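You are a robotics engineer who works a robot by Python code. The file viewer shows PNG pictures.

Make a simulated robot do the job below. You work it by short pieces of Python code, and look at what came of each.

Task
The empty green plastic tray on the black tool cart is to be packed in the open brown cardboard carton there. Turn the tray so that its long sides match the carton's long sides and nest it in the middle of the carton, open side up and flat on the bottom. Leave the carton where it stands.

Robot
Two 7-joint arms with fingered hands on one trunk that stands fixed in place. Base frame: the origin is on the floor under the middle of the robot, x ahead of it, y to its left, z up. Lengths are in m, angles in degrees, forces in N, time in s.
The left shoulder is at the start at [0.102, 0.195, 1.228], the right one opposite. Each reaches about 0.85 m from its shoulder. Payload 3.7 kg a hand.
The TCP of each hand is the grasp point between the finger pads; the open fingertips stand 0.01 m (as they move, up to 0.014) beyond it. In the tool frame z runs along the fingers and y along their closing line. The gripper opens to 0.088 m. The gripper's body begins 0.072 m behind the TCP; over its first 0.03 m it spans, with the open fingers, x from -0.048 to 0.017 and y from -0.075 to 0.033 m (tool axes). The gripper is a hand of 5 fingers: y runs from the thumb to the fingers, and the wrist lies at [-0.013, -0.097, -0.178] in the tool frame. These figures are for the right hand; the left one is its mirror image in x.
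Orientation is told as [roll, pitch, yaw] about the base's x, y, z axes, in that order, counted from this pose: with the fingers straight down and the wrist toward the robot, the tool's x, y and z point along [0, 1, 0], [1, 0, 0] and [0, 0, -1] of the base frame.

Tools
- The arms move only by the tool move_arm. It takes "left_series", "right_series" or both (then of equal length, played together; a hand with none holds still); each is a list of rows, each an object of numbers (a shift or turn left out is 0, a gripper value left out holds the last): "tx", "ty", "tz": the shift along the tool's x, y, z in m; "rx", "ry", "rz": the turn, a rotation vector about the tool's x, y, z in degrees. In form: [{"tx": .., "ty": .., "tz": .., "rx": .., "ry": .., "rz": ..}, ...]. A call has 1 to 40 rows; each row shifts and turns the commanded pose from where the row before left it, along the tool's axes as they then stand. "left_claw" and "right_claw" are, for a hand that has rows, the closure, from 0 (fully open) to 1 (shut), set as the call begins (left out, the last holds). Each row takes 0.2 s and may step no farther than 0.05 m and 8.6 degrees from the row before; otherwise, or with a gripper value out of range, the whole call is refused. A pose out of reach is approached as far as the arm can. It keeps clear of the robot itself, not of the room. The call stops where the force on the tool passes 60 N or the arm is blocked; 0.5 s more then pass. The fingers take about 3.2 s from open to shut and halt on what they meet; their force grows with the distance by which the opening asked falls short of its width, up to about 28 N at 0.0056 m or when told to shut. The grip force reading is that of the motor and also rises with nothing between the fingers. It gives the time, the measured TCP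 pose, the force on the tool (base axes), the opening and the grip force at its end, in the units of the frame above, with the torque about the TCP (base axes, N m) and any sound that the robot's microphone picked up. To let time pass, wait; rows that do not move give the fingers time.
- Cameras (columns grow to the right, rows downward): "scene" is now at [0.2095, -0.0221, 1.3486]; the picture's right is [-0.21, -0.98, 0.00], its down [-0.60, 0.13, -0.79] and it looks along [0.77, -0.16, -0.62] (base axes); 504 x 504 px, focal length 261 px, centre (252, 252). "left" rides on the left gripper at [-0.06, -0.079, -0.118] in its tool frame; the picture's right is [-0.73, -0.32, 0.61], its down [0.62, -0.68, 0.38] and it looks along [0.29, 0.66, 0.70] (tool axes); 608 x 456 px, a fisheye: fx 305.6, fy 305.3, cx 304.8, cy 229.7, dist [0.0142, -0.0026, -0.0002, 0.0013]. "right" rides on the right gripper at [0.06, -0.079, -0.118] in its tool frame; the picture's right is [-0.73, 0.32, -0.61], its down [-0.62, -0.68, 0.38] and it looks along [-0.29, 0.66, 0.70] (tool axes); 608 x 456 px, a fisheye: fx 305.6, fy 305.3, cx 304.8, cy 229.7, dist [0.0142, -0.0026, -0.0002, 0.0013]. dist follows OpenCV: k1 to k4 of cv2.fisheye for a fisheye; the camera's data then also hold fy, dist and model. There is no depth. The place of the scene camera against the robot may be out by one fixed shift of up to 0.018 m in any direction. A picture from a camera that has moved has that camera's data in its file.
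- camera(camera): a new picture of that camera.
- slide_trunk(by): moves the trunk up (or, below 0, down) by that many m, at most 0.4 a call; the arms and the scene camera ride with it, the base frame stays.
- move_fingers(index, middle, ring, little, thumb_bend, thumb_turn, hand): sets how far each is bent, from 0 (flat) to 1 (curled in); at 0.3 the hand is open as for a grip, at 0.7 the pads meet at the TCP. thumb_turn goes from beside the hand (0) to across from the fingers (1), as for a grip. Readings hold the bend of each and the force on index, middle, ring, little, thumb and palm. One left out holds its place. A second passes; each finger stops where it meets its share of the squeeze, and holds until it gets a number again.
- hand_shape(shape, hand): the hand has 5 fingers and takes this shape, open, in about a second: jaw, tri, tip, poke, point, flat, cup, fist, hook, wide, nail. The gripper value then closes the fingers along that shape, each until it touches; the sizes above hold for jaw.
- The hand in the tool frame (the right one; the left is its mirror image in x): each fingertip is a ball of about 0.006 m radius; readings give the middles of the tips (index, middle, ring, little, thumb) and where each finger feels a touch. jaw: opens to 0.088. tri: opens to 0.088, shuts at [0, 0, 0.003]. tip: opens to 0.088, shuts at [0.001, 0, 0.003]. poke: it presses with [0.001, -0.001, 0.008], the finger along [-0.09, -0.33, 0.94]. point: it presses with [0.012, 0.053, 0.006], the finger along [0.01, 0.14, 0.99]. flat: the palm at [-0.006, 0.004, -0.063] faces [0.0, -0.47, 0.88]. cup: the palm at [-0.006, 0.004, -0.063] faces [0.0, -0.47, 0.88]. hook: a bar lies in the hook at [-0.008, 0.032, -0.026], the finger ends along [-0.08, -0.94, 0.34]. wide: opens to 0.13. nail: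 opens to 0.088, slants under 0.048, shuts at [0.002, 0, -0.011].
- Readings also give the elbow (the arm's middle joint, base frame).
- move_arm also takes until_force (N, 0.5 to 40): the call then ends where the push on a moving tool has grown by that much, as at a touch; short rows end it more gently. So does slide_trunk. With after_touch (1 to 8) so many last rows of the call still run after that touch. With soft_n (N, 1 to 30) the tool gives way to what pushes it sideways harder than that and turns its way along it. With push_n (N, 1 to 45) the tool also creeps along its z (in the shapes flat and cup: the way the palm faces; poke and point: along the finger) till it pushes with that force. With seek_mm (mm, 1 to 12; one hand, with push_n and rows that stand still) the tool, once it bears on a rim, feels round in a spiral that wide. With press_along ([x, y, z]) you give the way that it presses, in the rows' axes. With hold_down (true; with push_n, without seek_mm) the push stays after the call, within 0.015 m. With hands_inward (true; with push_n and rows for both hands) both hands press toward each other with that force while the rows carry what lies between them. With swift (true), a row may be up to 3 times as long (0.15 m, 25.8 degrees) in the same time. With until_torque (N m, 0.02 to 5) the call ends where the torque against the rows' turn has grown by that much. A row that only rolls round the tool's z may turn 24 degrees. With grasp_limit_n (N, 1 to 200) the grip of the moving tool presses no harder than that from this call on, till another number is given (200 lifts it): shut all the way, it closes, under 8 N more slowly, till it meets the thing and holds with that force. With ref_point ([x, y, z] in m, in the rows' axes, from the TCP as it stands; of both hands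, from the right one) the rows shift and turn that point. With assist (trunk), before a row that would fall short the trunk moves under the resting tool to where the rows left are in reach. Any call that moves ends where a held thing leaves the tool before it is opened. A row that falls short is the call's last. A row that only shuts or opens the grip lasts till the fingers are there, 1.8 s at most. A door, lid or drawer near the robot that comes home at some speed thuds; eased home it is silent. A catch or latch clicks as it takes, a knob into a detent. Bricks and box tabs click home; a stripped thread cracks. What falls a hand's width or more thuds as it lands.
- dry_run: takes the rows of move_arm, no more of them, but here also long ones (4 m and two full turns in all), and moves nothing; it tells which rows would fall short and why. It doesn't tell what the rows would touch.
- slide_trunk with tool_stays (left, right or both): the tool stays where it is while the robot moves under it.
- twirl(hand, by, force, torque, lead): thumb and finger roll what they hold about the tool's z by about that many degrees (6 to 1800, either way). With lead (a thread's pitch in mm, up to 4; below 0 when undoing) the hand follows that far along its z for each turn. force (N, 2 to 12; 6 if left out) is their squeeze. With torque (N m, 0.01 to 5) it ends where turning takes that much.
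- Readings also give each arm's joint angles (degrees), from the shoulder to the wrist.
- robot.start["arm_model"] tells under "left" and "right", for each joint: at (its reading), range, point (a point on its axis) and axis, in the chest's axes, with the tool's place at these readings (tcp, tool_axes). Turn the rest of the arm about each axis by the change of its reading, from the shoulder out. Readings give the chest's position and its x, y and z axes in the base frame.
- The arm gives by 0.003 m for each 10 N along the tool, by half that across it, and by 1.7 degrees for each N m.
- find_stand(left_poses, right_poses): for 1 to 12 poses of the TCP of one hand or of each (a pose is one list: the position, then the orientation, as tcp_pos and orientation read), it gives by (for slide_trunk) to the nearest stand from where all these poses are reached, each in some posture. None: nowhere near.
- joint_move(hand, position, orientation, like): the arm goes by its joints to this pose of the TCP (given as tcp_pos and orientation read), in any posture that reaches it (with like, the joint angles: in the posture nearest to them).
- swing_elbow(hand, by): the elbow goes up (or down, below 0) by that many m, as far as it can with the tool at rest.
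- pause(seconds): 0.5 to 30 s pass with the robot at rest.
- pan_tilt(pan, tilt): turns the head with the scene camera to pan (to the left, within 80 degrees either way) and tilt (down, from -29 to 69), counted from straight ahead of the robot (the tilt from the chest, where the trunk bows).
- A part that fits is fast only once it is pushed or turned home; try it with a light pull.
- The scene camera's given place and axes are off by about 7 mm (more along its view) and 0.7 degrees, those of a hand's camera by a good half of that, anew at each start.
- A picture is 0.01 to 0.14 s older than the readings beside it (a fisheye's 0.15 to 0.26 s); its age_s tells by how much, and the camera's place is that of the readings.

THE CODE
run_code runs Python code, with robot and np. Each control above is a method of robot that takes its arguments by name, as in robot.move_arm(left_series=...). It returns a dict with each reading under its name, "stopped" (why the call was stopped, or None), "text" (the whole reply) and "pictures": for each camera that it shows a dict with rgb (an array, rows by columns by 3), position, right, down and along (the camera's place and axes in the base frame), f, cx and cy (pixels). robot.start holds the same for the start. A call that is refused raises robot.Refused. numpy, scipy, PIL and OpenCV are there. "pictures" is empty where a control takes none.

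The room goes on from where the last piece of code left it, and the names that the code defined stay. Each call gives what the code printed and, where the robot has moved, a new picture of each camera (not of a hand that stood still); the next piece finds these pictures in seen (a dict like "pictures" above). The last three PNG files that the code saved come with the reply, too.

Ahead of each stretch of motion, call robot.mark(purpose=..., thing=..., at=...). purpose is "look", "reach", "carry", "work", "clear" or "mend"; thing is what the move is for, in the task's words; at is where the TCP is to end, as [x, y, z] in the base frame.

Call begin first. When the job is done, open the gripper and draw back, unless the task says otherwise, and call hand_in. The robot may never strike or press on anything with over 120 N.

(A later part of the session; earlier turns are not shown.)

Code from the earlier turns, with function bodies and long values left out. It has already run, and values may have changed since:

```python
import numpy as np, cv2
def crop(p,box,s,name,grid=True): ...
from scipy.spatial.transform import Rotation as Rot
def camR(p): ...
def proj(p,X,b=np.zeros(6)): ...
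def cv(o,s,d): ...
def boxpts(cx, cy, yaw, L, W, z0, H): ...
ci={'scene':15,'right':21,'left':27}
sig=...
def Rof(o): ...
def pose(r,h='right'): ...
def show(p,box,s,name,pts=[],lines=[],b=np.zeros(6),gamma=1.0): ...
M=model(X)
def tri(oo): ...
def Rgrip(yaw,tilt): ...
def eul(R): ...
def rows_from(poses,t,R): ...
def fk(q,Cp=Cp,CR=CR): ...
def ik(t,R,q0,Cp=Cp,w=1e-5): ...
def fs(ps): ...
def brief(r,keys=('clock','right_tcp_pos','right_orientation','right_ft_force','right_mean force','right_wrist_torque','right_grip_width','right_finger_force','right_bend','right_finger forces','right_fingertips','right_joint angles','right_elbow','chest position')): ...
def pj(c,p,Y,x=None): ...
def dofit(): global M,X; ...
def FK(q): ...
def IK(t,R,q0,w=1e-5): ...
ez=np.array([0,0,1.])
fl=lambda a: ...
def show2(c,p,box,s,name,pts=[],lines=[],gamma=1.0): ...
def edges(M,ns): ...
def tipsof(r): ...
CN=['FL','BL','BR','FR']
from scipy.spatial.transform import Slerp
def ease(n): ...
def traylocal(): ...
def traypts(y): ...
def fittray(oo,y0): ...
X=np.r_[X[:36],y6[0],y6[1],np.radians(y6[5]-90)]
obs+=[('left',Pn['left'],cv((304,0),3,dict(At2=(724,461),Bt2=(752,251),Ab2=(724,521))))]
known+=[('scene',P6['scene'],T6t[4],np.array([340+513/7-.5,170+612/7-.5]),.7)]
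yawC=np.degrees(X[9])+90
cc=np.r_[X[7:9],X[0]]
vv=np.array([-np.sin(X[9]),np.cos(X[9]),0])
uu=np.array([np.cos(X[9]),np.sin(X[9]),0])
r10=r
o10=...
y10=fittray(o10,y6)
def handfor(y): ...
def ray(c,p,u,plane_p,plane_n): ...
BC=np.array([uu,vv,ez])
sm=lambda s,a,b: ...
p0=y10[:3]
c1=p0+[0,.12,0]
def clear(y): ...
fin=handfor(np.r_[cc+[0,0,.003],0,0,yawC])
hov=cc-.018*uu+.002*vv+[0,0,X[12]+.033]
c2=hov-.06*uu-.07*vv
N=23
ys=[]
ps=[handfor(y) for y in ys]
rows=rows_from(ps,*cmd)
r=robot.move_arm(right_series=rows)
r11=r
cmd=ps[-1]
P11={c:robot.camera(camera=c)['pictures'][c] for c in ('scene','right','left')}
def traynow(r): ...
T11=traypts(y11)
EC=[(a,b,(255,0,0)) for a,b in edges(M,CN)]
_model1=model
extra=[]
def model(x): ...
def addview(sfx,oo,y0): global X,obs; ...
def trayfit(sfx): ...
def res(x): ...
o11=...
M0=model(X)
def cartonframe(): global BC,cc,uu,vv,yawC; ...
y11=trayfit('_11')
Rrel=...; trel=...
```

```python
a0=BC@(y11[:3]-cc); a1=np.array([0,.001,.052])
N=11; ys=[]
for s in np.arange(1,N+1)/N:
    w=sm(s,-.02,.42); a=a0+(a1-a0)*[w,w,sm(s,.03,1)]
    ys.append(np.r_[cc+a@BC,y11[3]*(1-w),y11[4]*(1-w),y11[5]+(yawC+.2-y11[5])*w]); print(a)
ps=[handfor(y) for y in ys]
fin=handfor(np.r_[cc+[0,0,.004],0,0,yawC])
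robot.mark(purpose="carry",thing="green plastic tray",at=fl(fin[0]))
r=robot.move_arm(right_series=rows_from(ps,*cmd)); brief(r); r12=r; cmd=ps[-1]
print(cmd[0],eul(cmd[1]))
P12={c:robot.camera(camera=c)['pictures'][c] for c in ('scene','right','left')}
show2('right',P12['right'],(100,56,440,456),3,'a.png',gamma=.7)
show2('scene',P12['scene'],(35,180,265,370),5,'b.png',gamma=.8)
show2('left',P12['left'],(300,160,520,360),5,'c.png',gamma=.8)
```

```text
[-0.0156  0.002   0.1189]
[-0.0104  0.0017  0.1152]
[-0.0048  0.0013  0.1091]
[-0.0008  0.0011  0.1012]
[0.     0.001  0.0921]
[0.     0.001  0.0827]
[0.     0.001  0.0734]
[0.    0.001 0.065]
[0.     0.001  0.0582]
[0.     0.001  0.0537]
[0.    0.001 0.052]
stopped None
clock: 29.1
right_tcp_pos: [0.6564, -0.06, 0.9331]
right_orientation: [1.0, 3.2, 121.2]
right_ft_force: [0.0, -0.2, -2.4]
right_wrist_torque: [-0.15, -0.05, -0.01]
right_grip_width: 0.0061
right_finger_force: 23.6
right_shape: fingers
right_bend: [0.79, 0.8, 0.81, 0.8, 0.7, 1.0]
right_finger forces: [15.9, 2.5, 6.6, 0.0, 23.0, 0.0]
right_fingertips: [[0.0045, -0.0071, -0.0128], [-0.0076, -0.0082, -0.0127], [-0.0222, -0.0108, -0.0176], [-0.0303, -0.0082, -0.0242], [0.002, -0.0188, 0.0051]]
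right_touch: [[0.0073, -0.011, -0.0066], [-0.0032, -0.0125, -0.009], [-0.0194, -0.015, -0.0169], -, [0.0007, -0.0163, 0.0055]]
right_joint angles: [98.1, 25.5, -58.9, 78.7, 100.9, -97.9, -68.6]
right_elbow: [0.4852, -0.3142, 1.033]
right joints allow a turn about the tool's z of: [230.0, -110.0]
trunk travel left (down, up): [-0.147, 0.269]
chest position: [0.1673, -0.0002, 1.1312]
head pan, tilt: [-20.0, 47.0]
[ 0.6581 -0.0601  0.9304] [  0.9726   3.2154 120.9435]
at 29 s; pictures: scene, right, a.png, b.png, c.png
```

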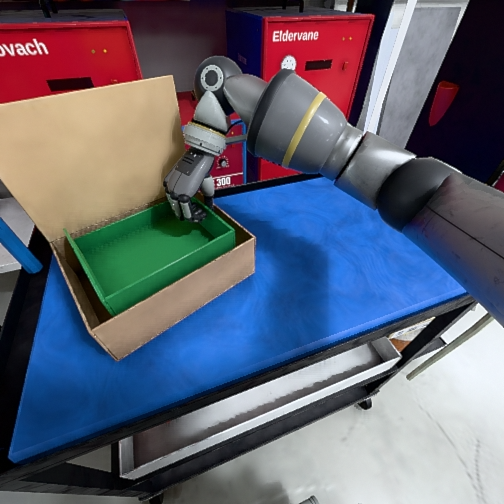

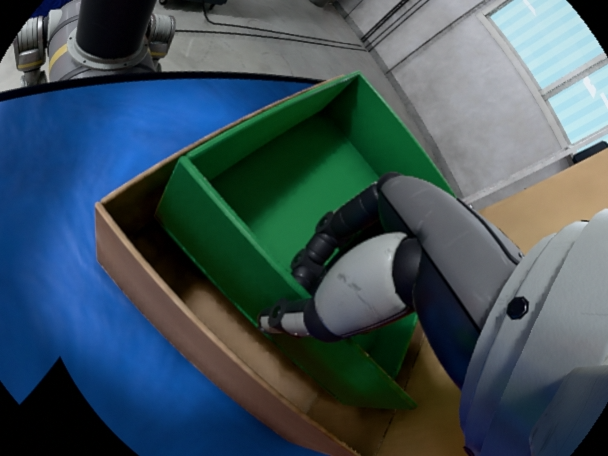

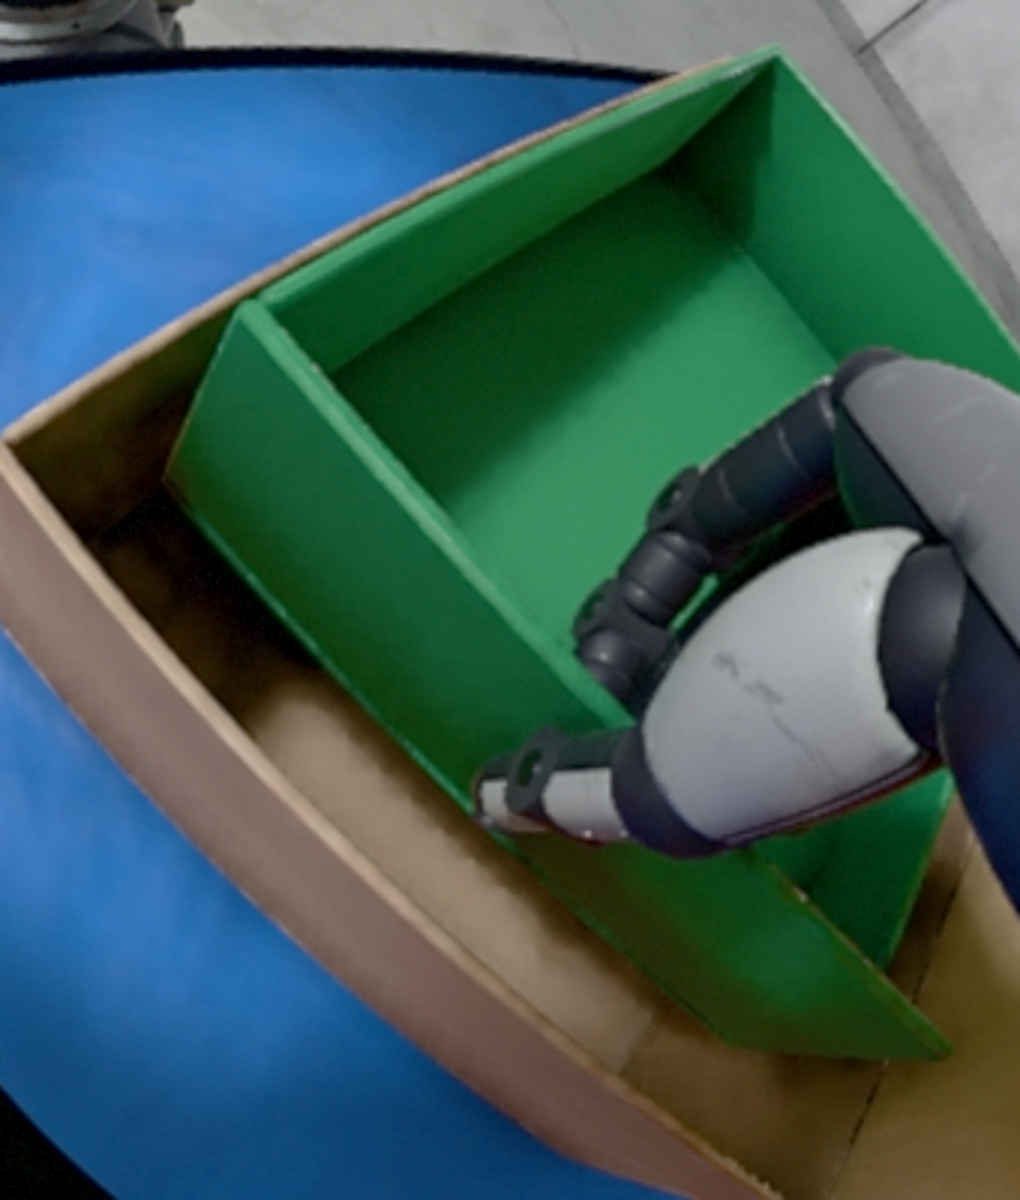

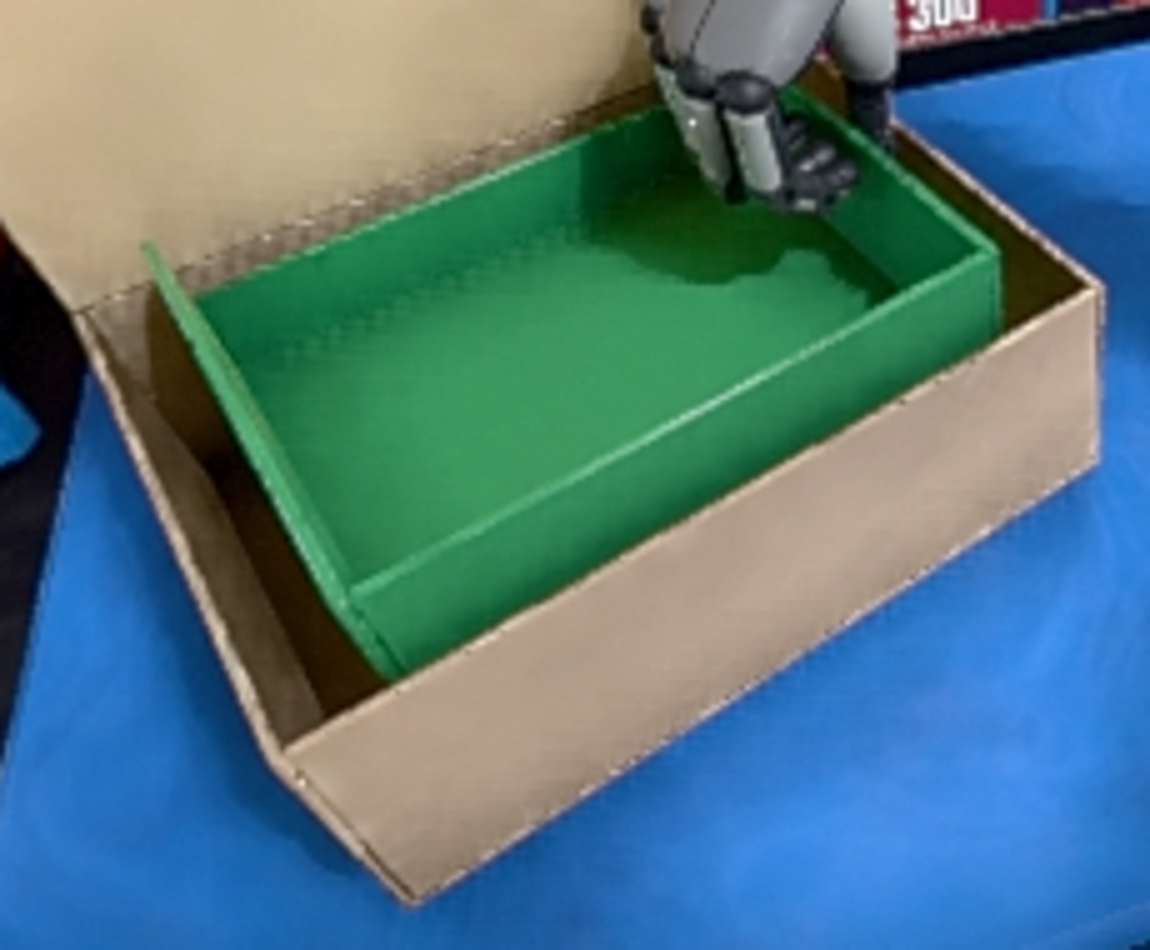

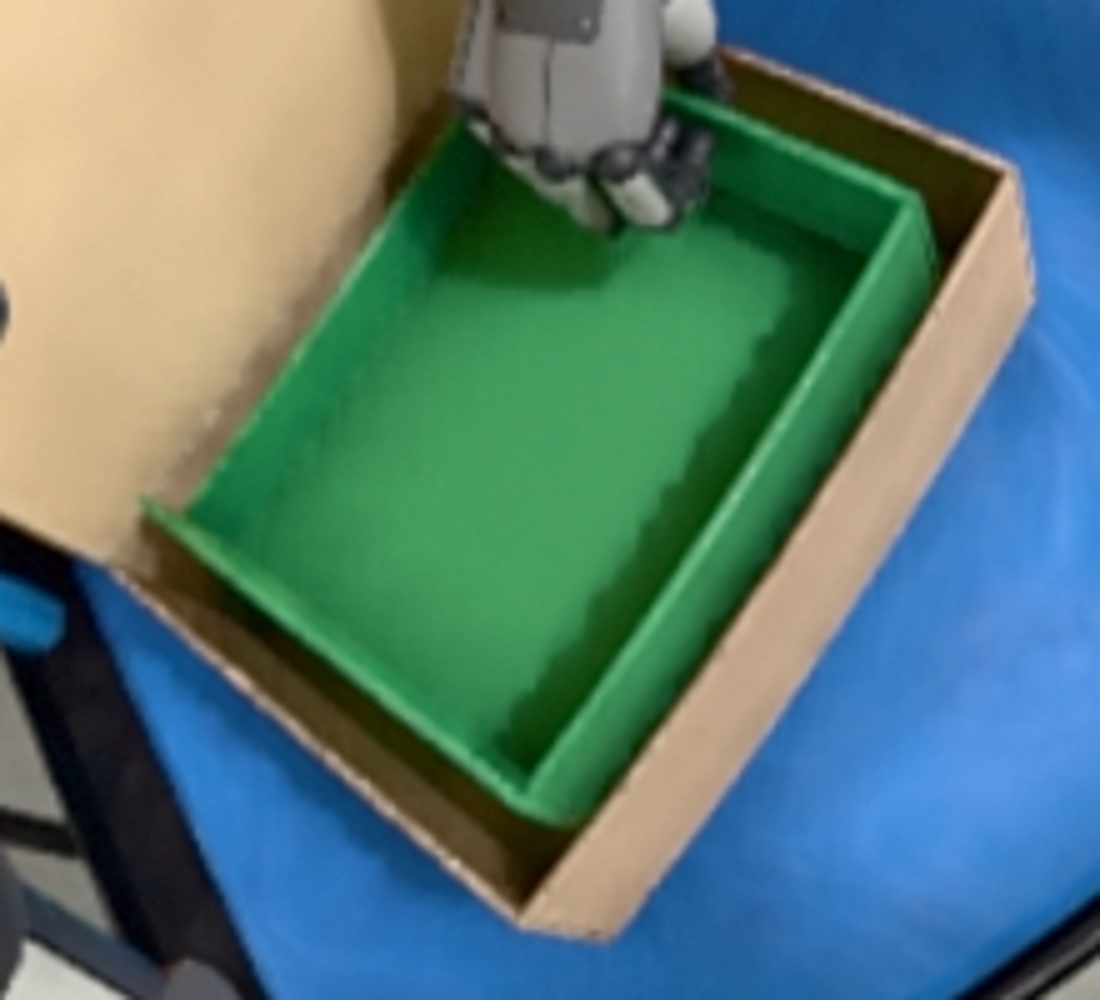

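```python
o12=[('right',P12['right'],{**cv((100,56),3,dict(At=(777,44),Dt=(239,309),Db=(163,478),Ct=(947,1062),Cb=(733,1047))),'FRt':np.array([95.,204.5])}),
 ('scene',P12['scene'],cv((35,180),5,dict(At=(337,607),Bt=(139,245),Dt=(1001,253),FLt=(272,765),FRt=(1104,289),BLt=(73,313)))),
 ('left',P12['left'],cv((300,160),5,dict(At=(522,812),Bt=(138,503),Dt=(920,193),FLt=(521,928),FRt=(1018,166))))]
addview('_12',o12,traynow(r12)); M0=model(X); fit=dofit(); cartonframe()
y12=trayfit('_12'); a0=BC@(y12[:3]-cc); print(y12,a0,y12[5]-yawC)
t,R=pose(r12); Rrel=R.T@Rof(y12[3:]); trel=R.T@(y12[:3]-t)
assert np.abs(a0[:2]).max()<.006 and abs(y12[5]-yawC)<2
a1=np.array([0,0.0005,-.002]); N=13; ys=[]
for s in np.arange(1,N+1)/N:
    w=sm(s,0,.5); a=a0+(a1-a0)*[w,w,1.25*s-.25*s**3]
    ys.append(np.r_[cc+a@BC,y12[3]*(1-w),y12[4]*(1-w),y12[5]+(yawC-y12[5])*w])
ps=[handfor(y) for y in ys]
fin=handfor(np.r_[cc+[0,0,.004],0,0,yawC])
robot.mark(purpose="carry",thing="green plastic tray",at=fl(fin[0]))
r=robot.move_arm(right_series=rows_from(ps,t,R),until_force=4); brief(r); r13=r
y13=traynow(r13); print(y13,BC@(y13[:3]-cc),y13[5]-yawC)
P13={c:robot.camera(camera=c)['pictures'][c] for c in ('scene','right','left')}
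show2('right',P13['right'],(60,20,500,456),2,'a.png',gamma=.7)
show2('scene',P13['scene'],(35,180,265,370),5,'b.png',gamma=.8)
show2('left',P13['left'],(300,160,520,360),5,'c.png',gamma=.8)
```

```text
[ 0.8455  0.6045 -0.35   -1.0492  0.1988  0.169   0.058   0.6346  0.019   0.3484  0.2582  0.197   0.0889 -0.0007  0.1902] [-60.1174  19.9595]
[0.0008 0.0005 0.0005 0.0022 0.0004 0.0005 0.0003 0.0006 0.0005 0.0018 0.0005 0.0006 0.0005 0.0013 0.0009]
[[-0.0026 -0.0022 -0.0116  0.0106  0.0076 -0.0044]
 [ 0.0028 -0.0019 -0.0027 -0.0007  0.0027 -0.0072]
 [ 0.0018 -0.0015  0.0058  0.0039 -0.0002  0.0034]] [ 0.001   0.0069 -0.0089  0.5587 -0.3728 -1.0246  0.5515 -0.3788  0.8837 -0.0616  0.2584  0.4364  0.6166  0.0146  0.965  -0.0007  0.0171  1.8951
  0.6314  0.0207  0.9016  0.0017 -0.0026  1.9271]
3.213956148693626 0.8045691061896889
[  0.6314   0.0207   0.9016   0.0985  -0.1471 110.4165] [-0.0025  0.0027  0.0561] 0.4569300877420659
stopped stopped in row 13 (right hand): the force on the tool changed by as much as was asked; the commanded pose now lies on the row's line, as far along as the tool got
clock: 32.3
right_tcp_pos: [0.6585, -0.0615, 0.8807]
right_orientation: [1.0, 3.3, 120.8]
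right_ft_force: [-0.4, 0.0, -1.7]
right_wrist_torque: [-0.12, -0.05, 0.01]
right_grip_width: 0.0061
right_finger_force: 23.8
right_shape: fingers
right_bend: [0.79, 0.8, 0.81, 0.8, 0.7, 1.0]
right_finger forces: [15.6, 2.8, 6.6, 0.0, 23.5, 0.0]
right_fingertips: [[0.0045, -0.0071, -0.0128], [-0.0076, -0.0082, -0.0127], [-0.0216, -0.0122, -0.018], [-0.0303, -0.0082, -0.0242], [0.002, -0.0188, 0.0051]]
right_touch: [[0.007, -0.0113, -0.0072], [-0.0024, -0.0128, -0.0088], [-0.0201, -0.0147, -0.0151], -, [0.0008, -0.0157, 0.005]]
right_joint angles: [94.2, 25.7, -61.3, 77.0, 98.2, -93.7, -72.3]
right_elbow: [0.479, -0.3192, 1.0161]
right joints allow a turn about the tool's z of: [220.0, -110.0]
trunk travel left (down, up): [-0.147, 0.269]
chest position: [0.1673, -0.0002, 1.131]
head pan, tilt: [-20.0, 47.0]
stopped in row 13 (right hand): the force on the tool changed by as much as was asked; the commanded pose now lies on the row's line, as far along as the tool got
[  0.6341   0.0193   0.849    0.0798  -0.0489 110.0165] [-0.0004  0.0005  0.0036] 0.056962086009647805
at 32 s; pictures: scene, right, a.png, b.png, c.png
```

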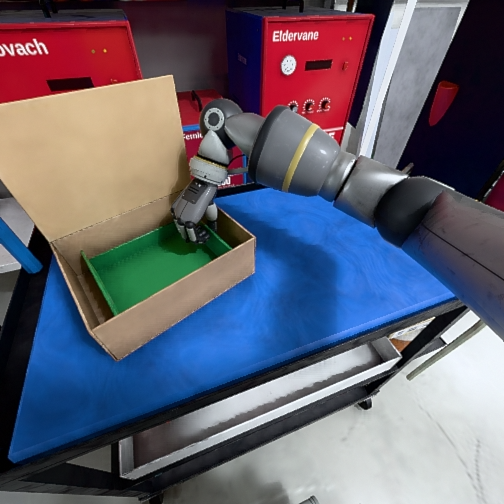

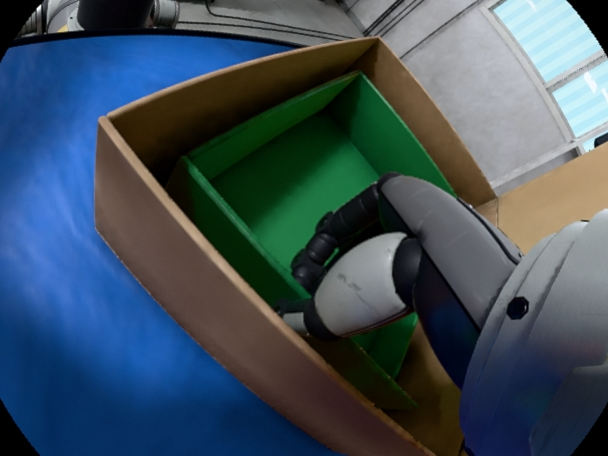

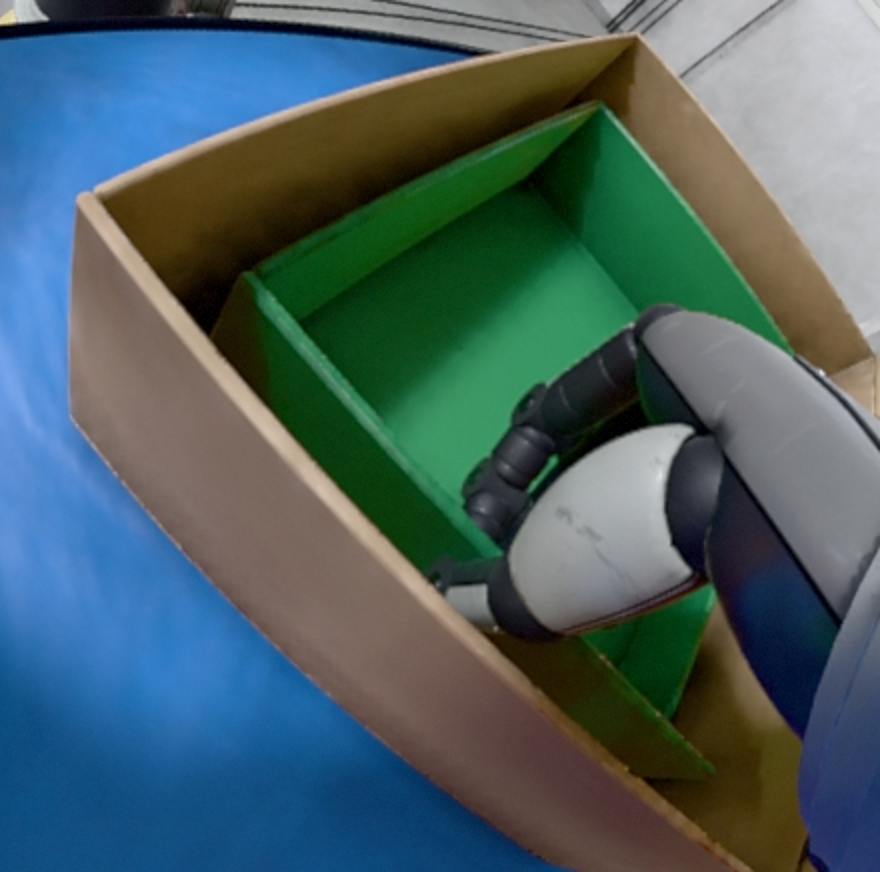

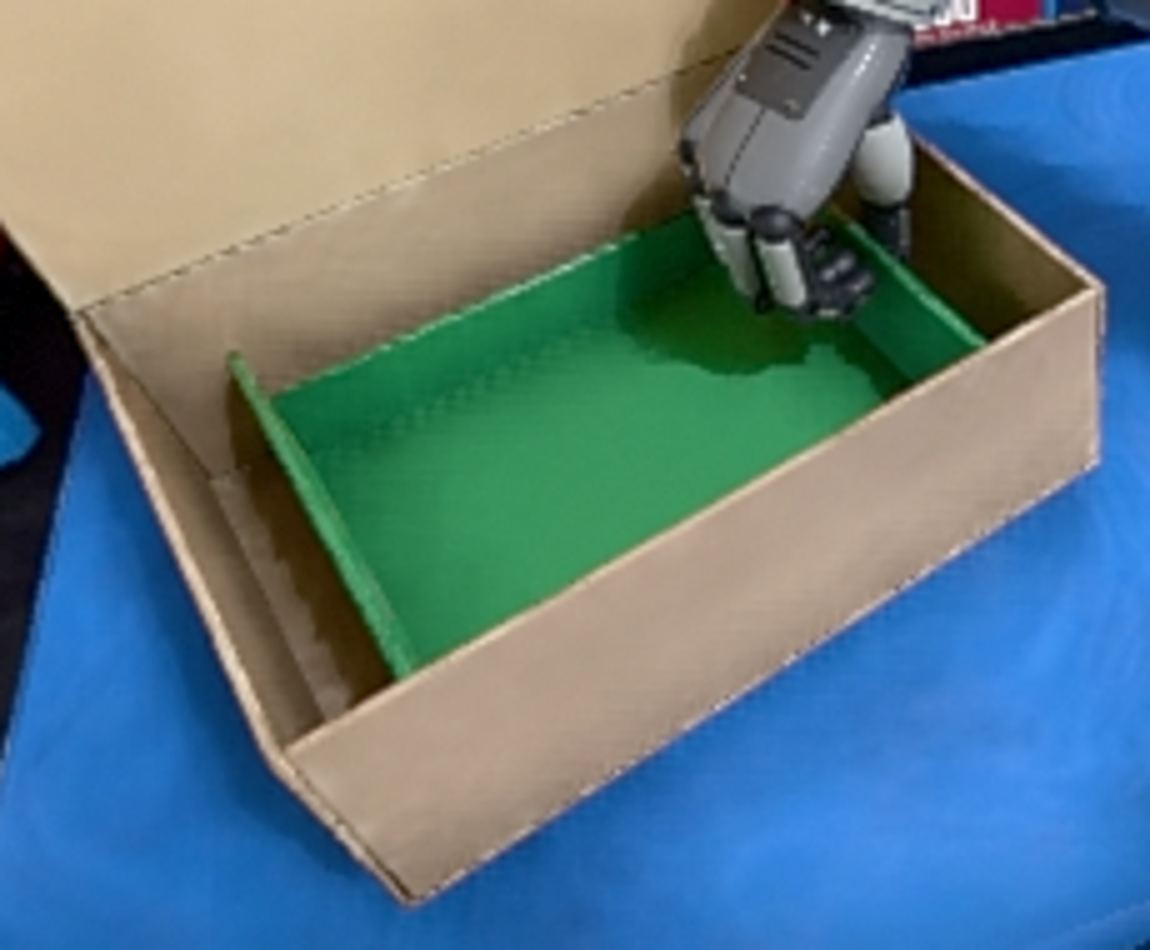

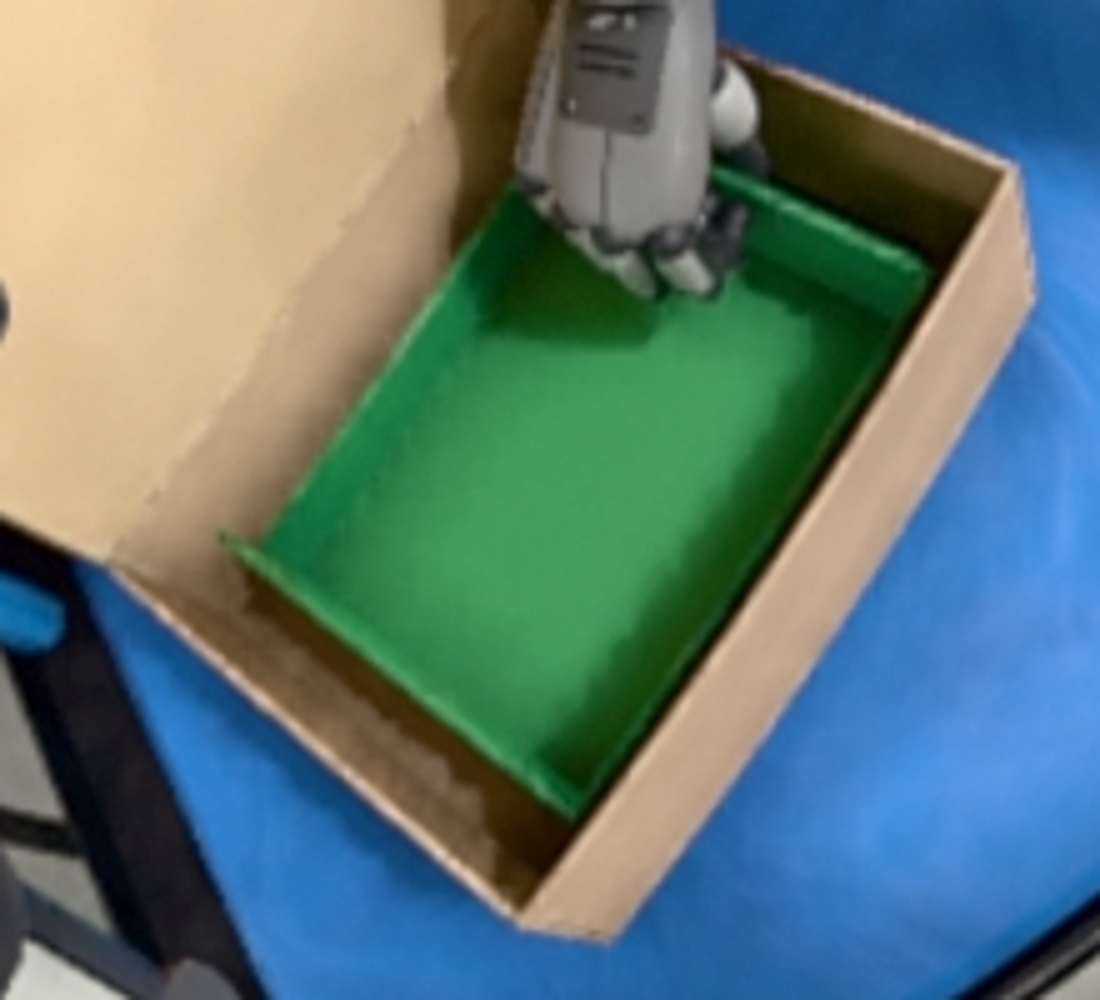

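```python
t,R=pose(r13)
away=np.array([.56,-.24,1.08])
robot.mark(purpose="clear",thing="green plastic tray",at=fl(away))
r=robot.move_fingers(index=.6,middle=.6,ring=.6,little=.6,thumb_bend=.56,hand='right'); brief(r); r14=r
P14={c:robot.camera(camera=c)['pictures'][c] for c in ('scene','right','left')}
show2('right',P14['right'],(60,20,500,456),2,'a.png',gamma=.7)
show2('scene',P14['scene'],(35,180,265,370),5,'b.png',gamma=.8)
show2('left',P14['left'],(300,160,520,360),5,'c.png',gamma=.8)
```

```text
stopped None
clock: 33.5
right_tcp_pos: [0.6582, -0.0621, 0.88]
right_orientation: [1.0, 3.1, 120.8]
right_ft_force: [0.5, 0.6, -0.6]
right_mean force: [-0.12, 0.06, -0.28]
right_wrist_torque: [-0.01, 0.0, -0.03]
right_grip_width: 0.0232
right_finger_force: 0.0
right_shape: fingers
right_bend: [0.61, 0.6, 0.61, 0.6, 0.58, 1.0]
right_finger forces: [0.0, 0.0, 0.0, 0.1, 0.0, 0.0]
right_fingertips: [[0.005, 0.017, 0.0027], [-0.0098, 0.0175, 0.0026], [-0.0216, 0.0165, -0.0004], [-0.0362, 0.0191, -0.0104], [0.0017, -0.0212, 0.003]]
right_joint angles: [94.0, 25.8, -61.2, 77.1, 98.3, -93.7, -72.5]
right_elbow: [0.476, -0.3185, 1.0109]
trunk travel left (down, up): [-0.147, 0.269]
chest position: [0.1672, -0.0002, 1.1311]
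head pan, tilt: [-20.0, 47.0]
at 33 s; pictures: scene, right, a.png, b.png, c.png
```

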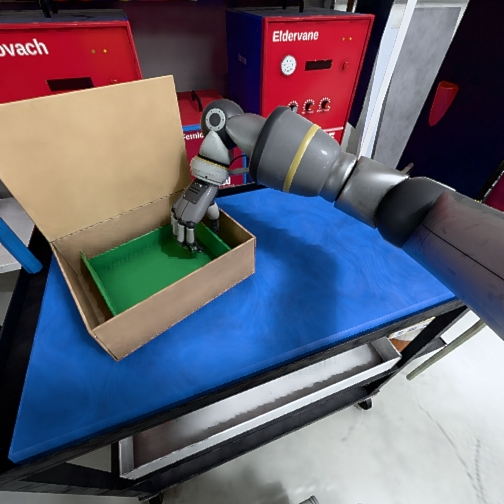

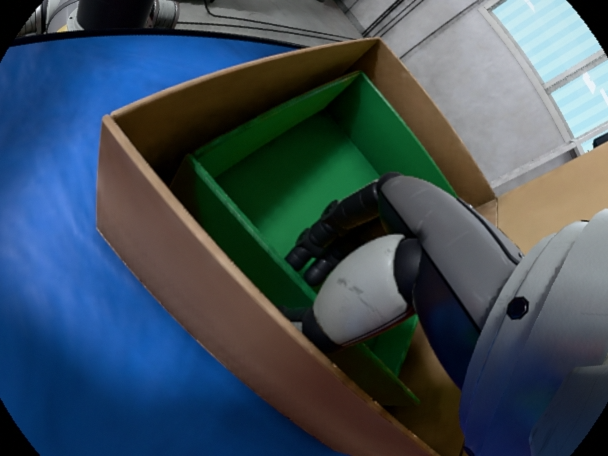

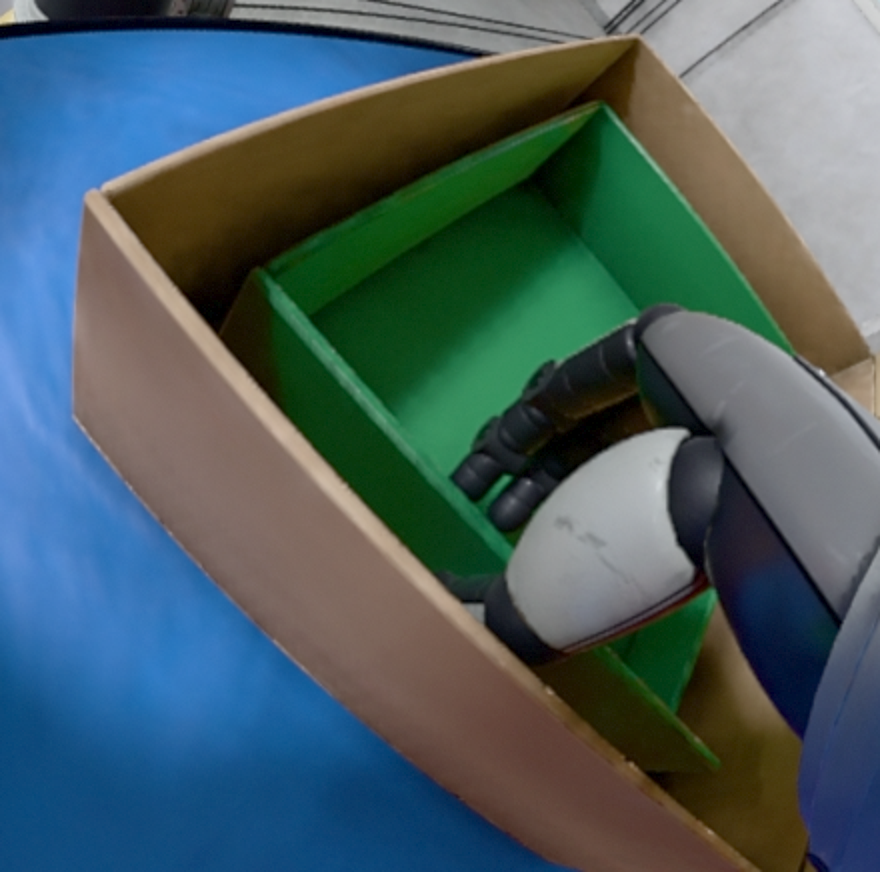

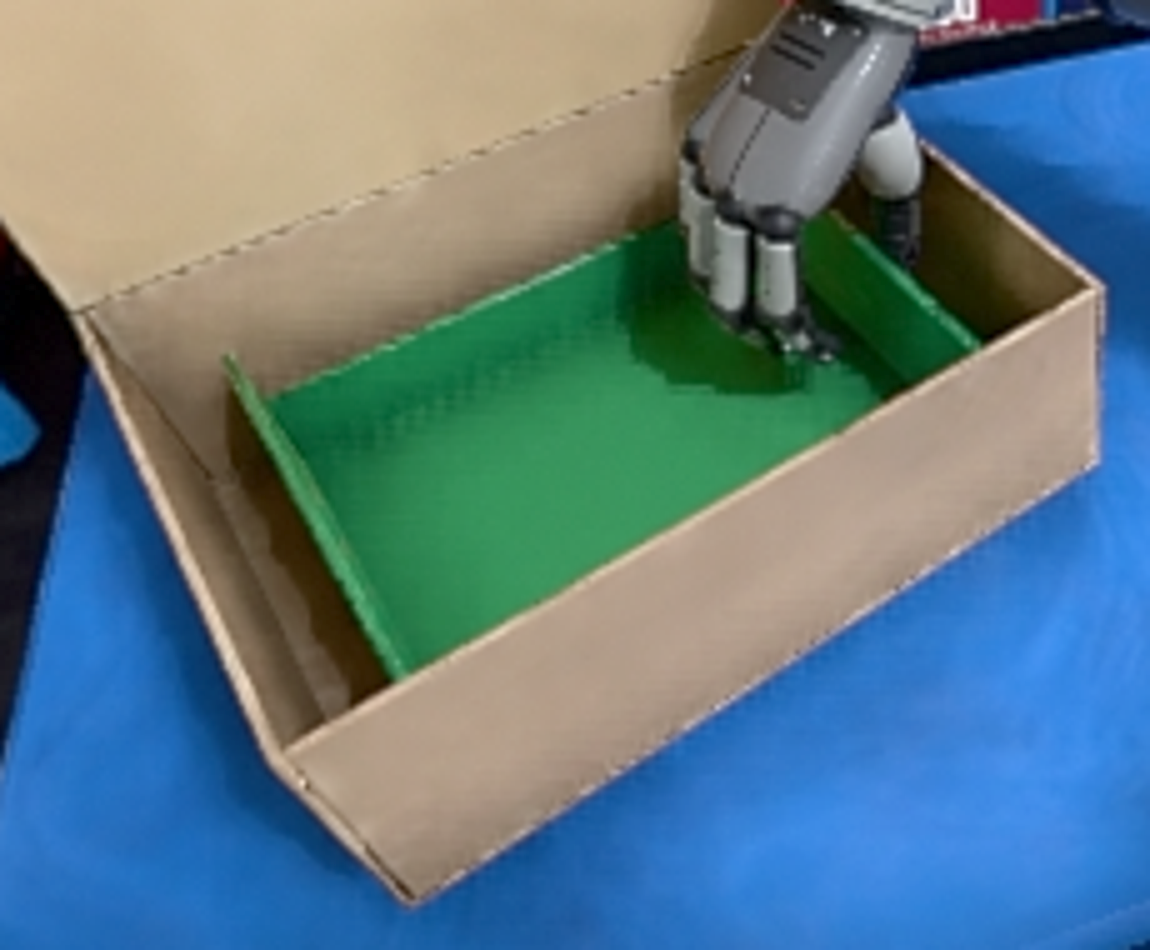

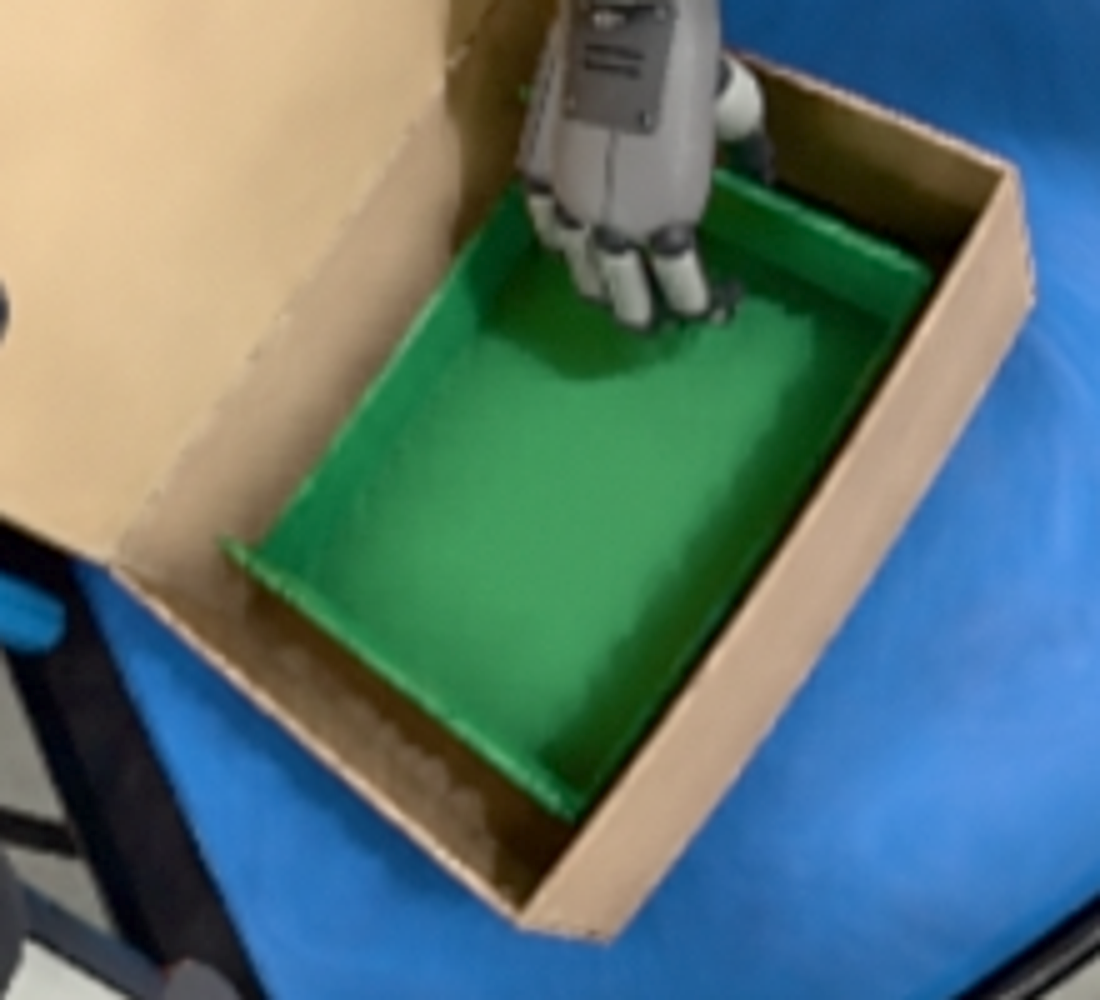

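```python
t,R=pose(r14)
ps=[(t+.085*s*ez,R) for s in ease(7)]
up=ps[-1][0]; away=np.array([.57,-.22,1.06]); sl=Slerp([0,1],Rot.from_matrix([R,Rgrip(95,3)]))
ps2=[((1-s)**2*up+2*s*(1-s)*(up+[-.02,-.03,.07])+s*s*away,sl(s).as_matrix()) for s in np.clip(ease(9),0,1)]
d=robot.dry_run(right_series=rows_from(ps+ps2,t,R)); print(d['text'])
assert 'fall short' not in d['text']
robot.mark(purpose="clear",thing="green plastic tray",at=fl(away))
r=robot.move_arm(right_series=rows_from(ps,t,R)); print(r['stopped'],r['right_tcp_pos'],r['right_ft_force'],r['right_finger forces'])
if r['stopped'] is None and max(r['right_finger forces'])<.5:
    r=robot.move_arm(right_series=rows_from(ps2,*ps[-1]),right_claw=0)
brief(r); r15=r
P15={c:robot.camera(camera=c)['pictures'][c] for c in ('scene','right','left')}
ideal=traypts(np.r_[cc+[0,0,.003],0,0,yawC])
top=lambda D,ns,col:[(D[ns[i]+'t'],D[ns[(i+1)%4]+'t'],col) for i in range(4)]
Ls=top(ideal,'ABCD',(255,255,0))+top(M,CN,(255,0,0))
show2('right',P15['right'],(200,40,540,320),3,'a.png',[],Ls,gamma=.7)
show2('scene',P15['scene'],(35,180,265,370),5,'b.png',[],Ls,gamma=.8)
show2('left',P15['left'],(300,140,520,360),5,'c.png',[],Ls,gamma=.8)
```

```text
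every row is in reach
right fingertips at the last pose, as now bent (base frame): [[0.563, -0.202, 1.057], [0.578, -0.2, 1.057], [0.59, -0.199, 1.06], [0.604, -0.196, 1.07], [0.57, -0.239, 1.059]]
None [0.6569, -0.061, 0.965] [0.4, -0.7, -0.4] [0.0, 0.0, 0.0, 0.0, 0.1, 0.0]
stopped None
clock: 37.5
right_tcp_pos: [0.5683, -0.2172, 1.0586]
right_orientation: [0.0, 3.2, 95.1]
right_ft_force: [-1.3, 0.2, 0.5]
right_wrist_torque: [-0.02, 0.0, -0.02]
right_grip_width: 0.0817
right_finger_force: 0.1
right_shape: jaw
right_bend: [0.31, 0.3, 0.3, 0.3, 0.35, 0.97]
right_finger forces: [0.0, 0.0, 0.1, 0.0, 0.0, 0.0]
right_fingertips: [[0.0049, 0.0484, 0.0031], [-0.0088, 0.0492, 0.0036], [-0.0231, 0.0512, 0.0005], [-0.0362, 0.0482, -0.0156], [0.0002, -0.0495, 0.0014]]
right_joint angles: [99.5, 57.6, -44.8, 106.0, 114.4, -97.4, -42.0]
right_elbow: [0.3793, -0.4653, 1.083]
right joints allow a turn about the tool's z of: [220.0, -130.0]
trunk travel left (down, up): [-0.147, 0.269]
chest position: [0.1675, -0.0001, 1.1307]
head pan, tilt: [-20.0, 47.0]
at 38 s; pictures: scene, right, a.png, b.png, c.png
```

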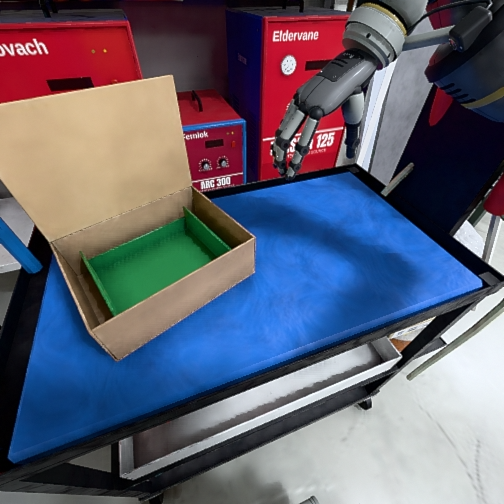

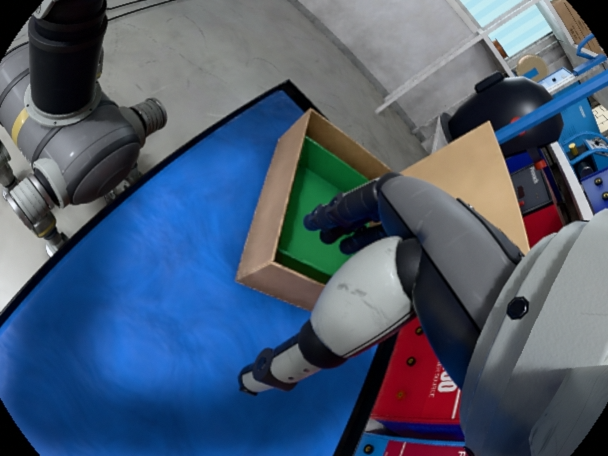

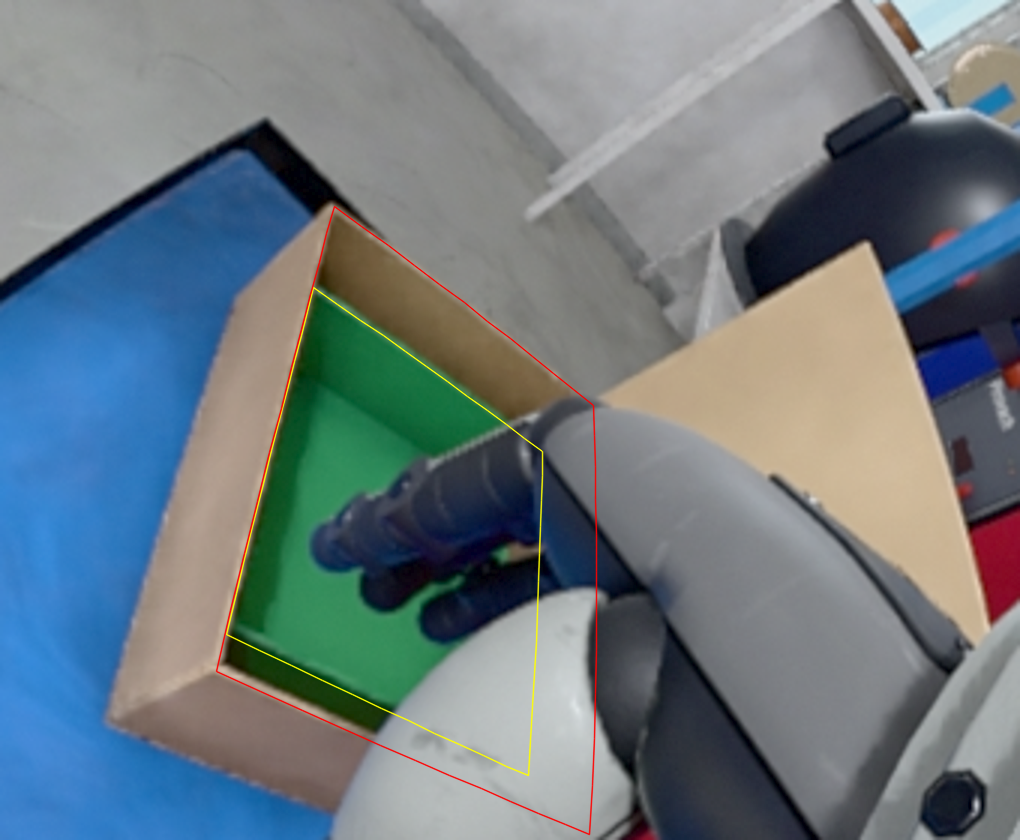

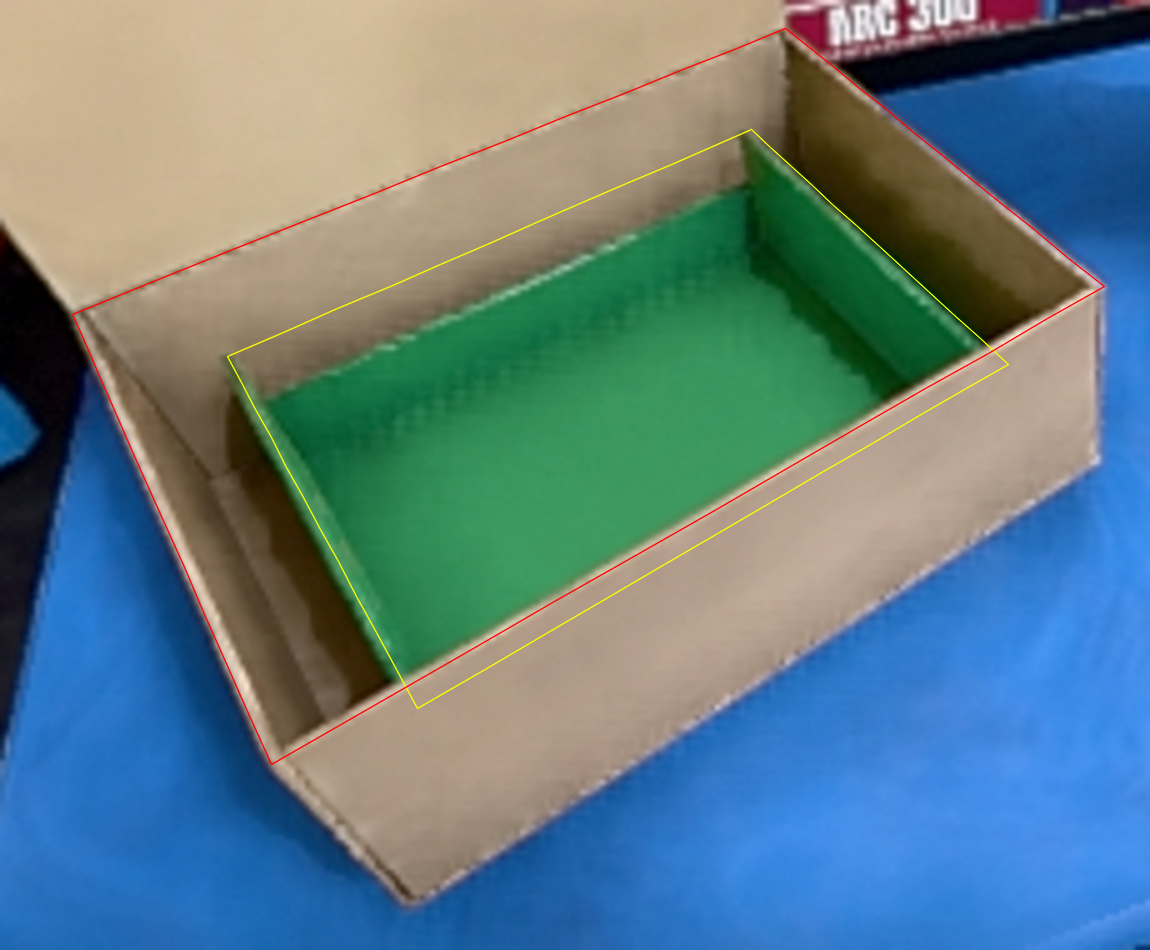

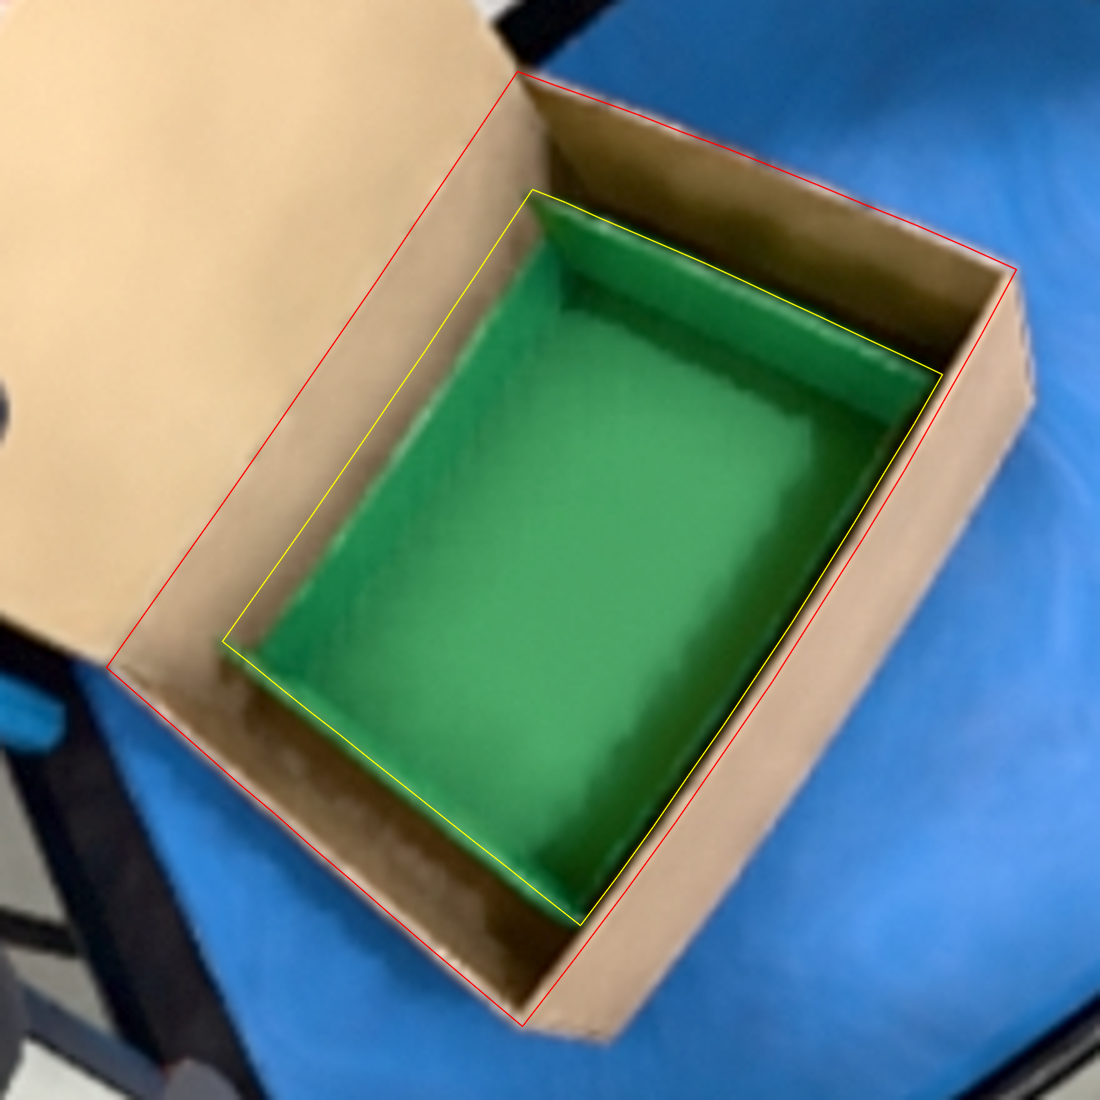

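Request:
hand_in()

```text
Handed in.
```

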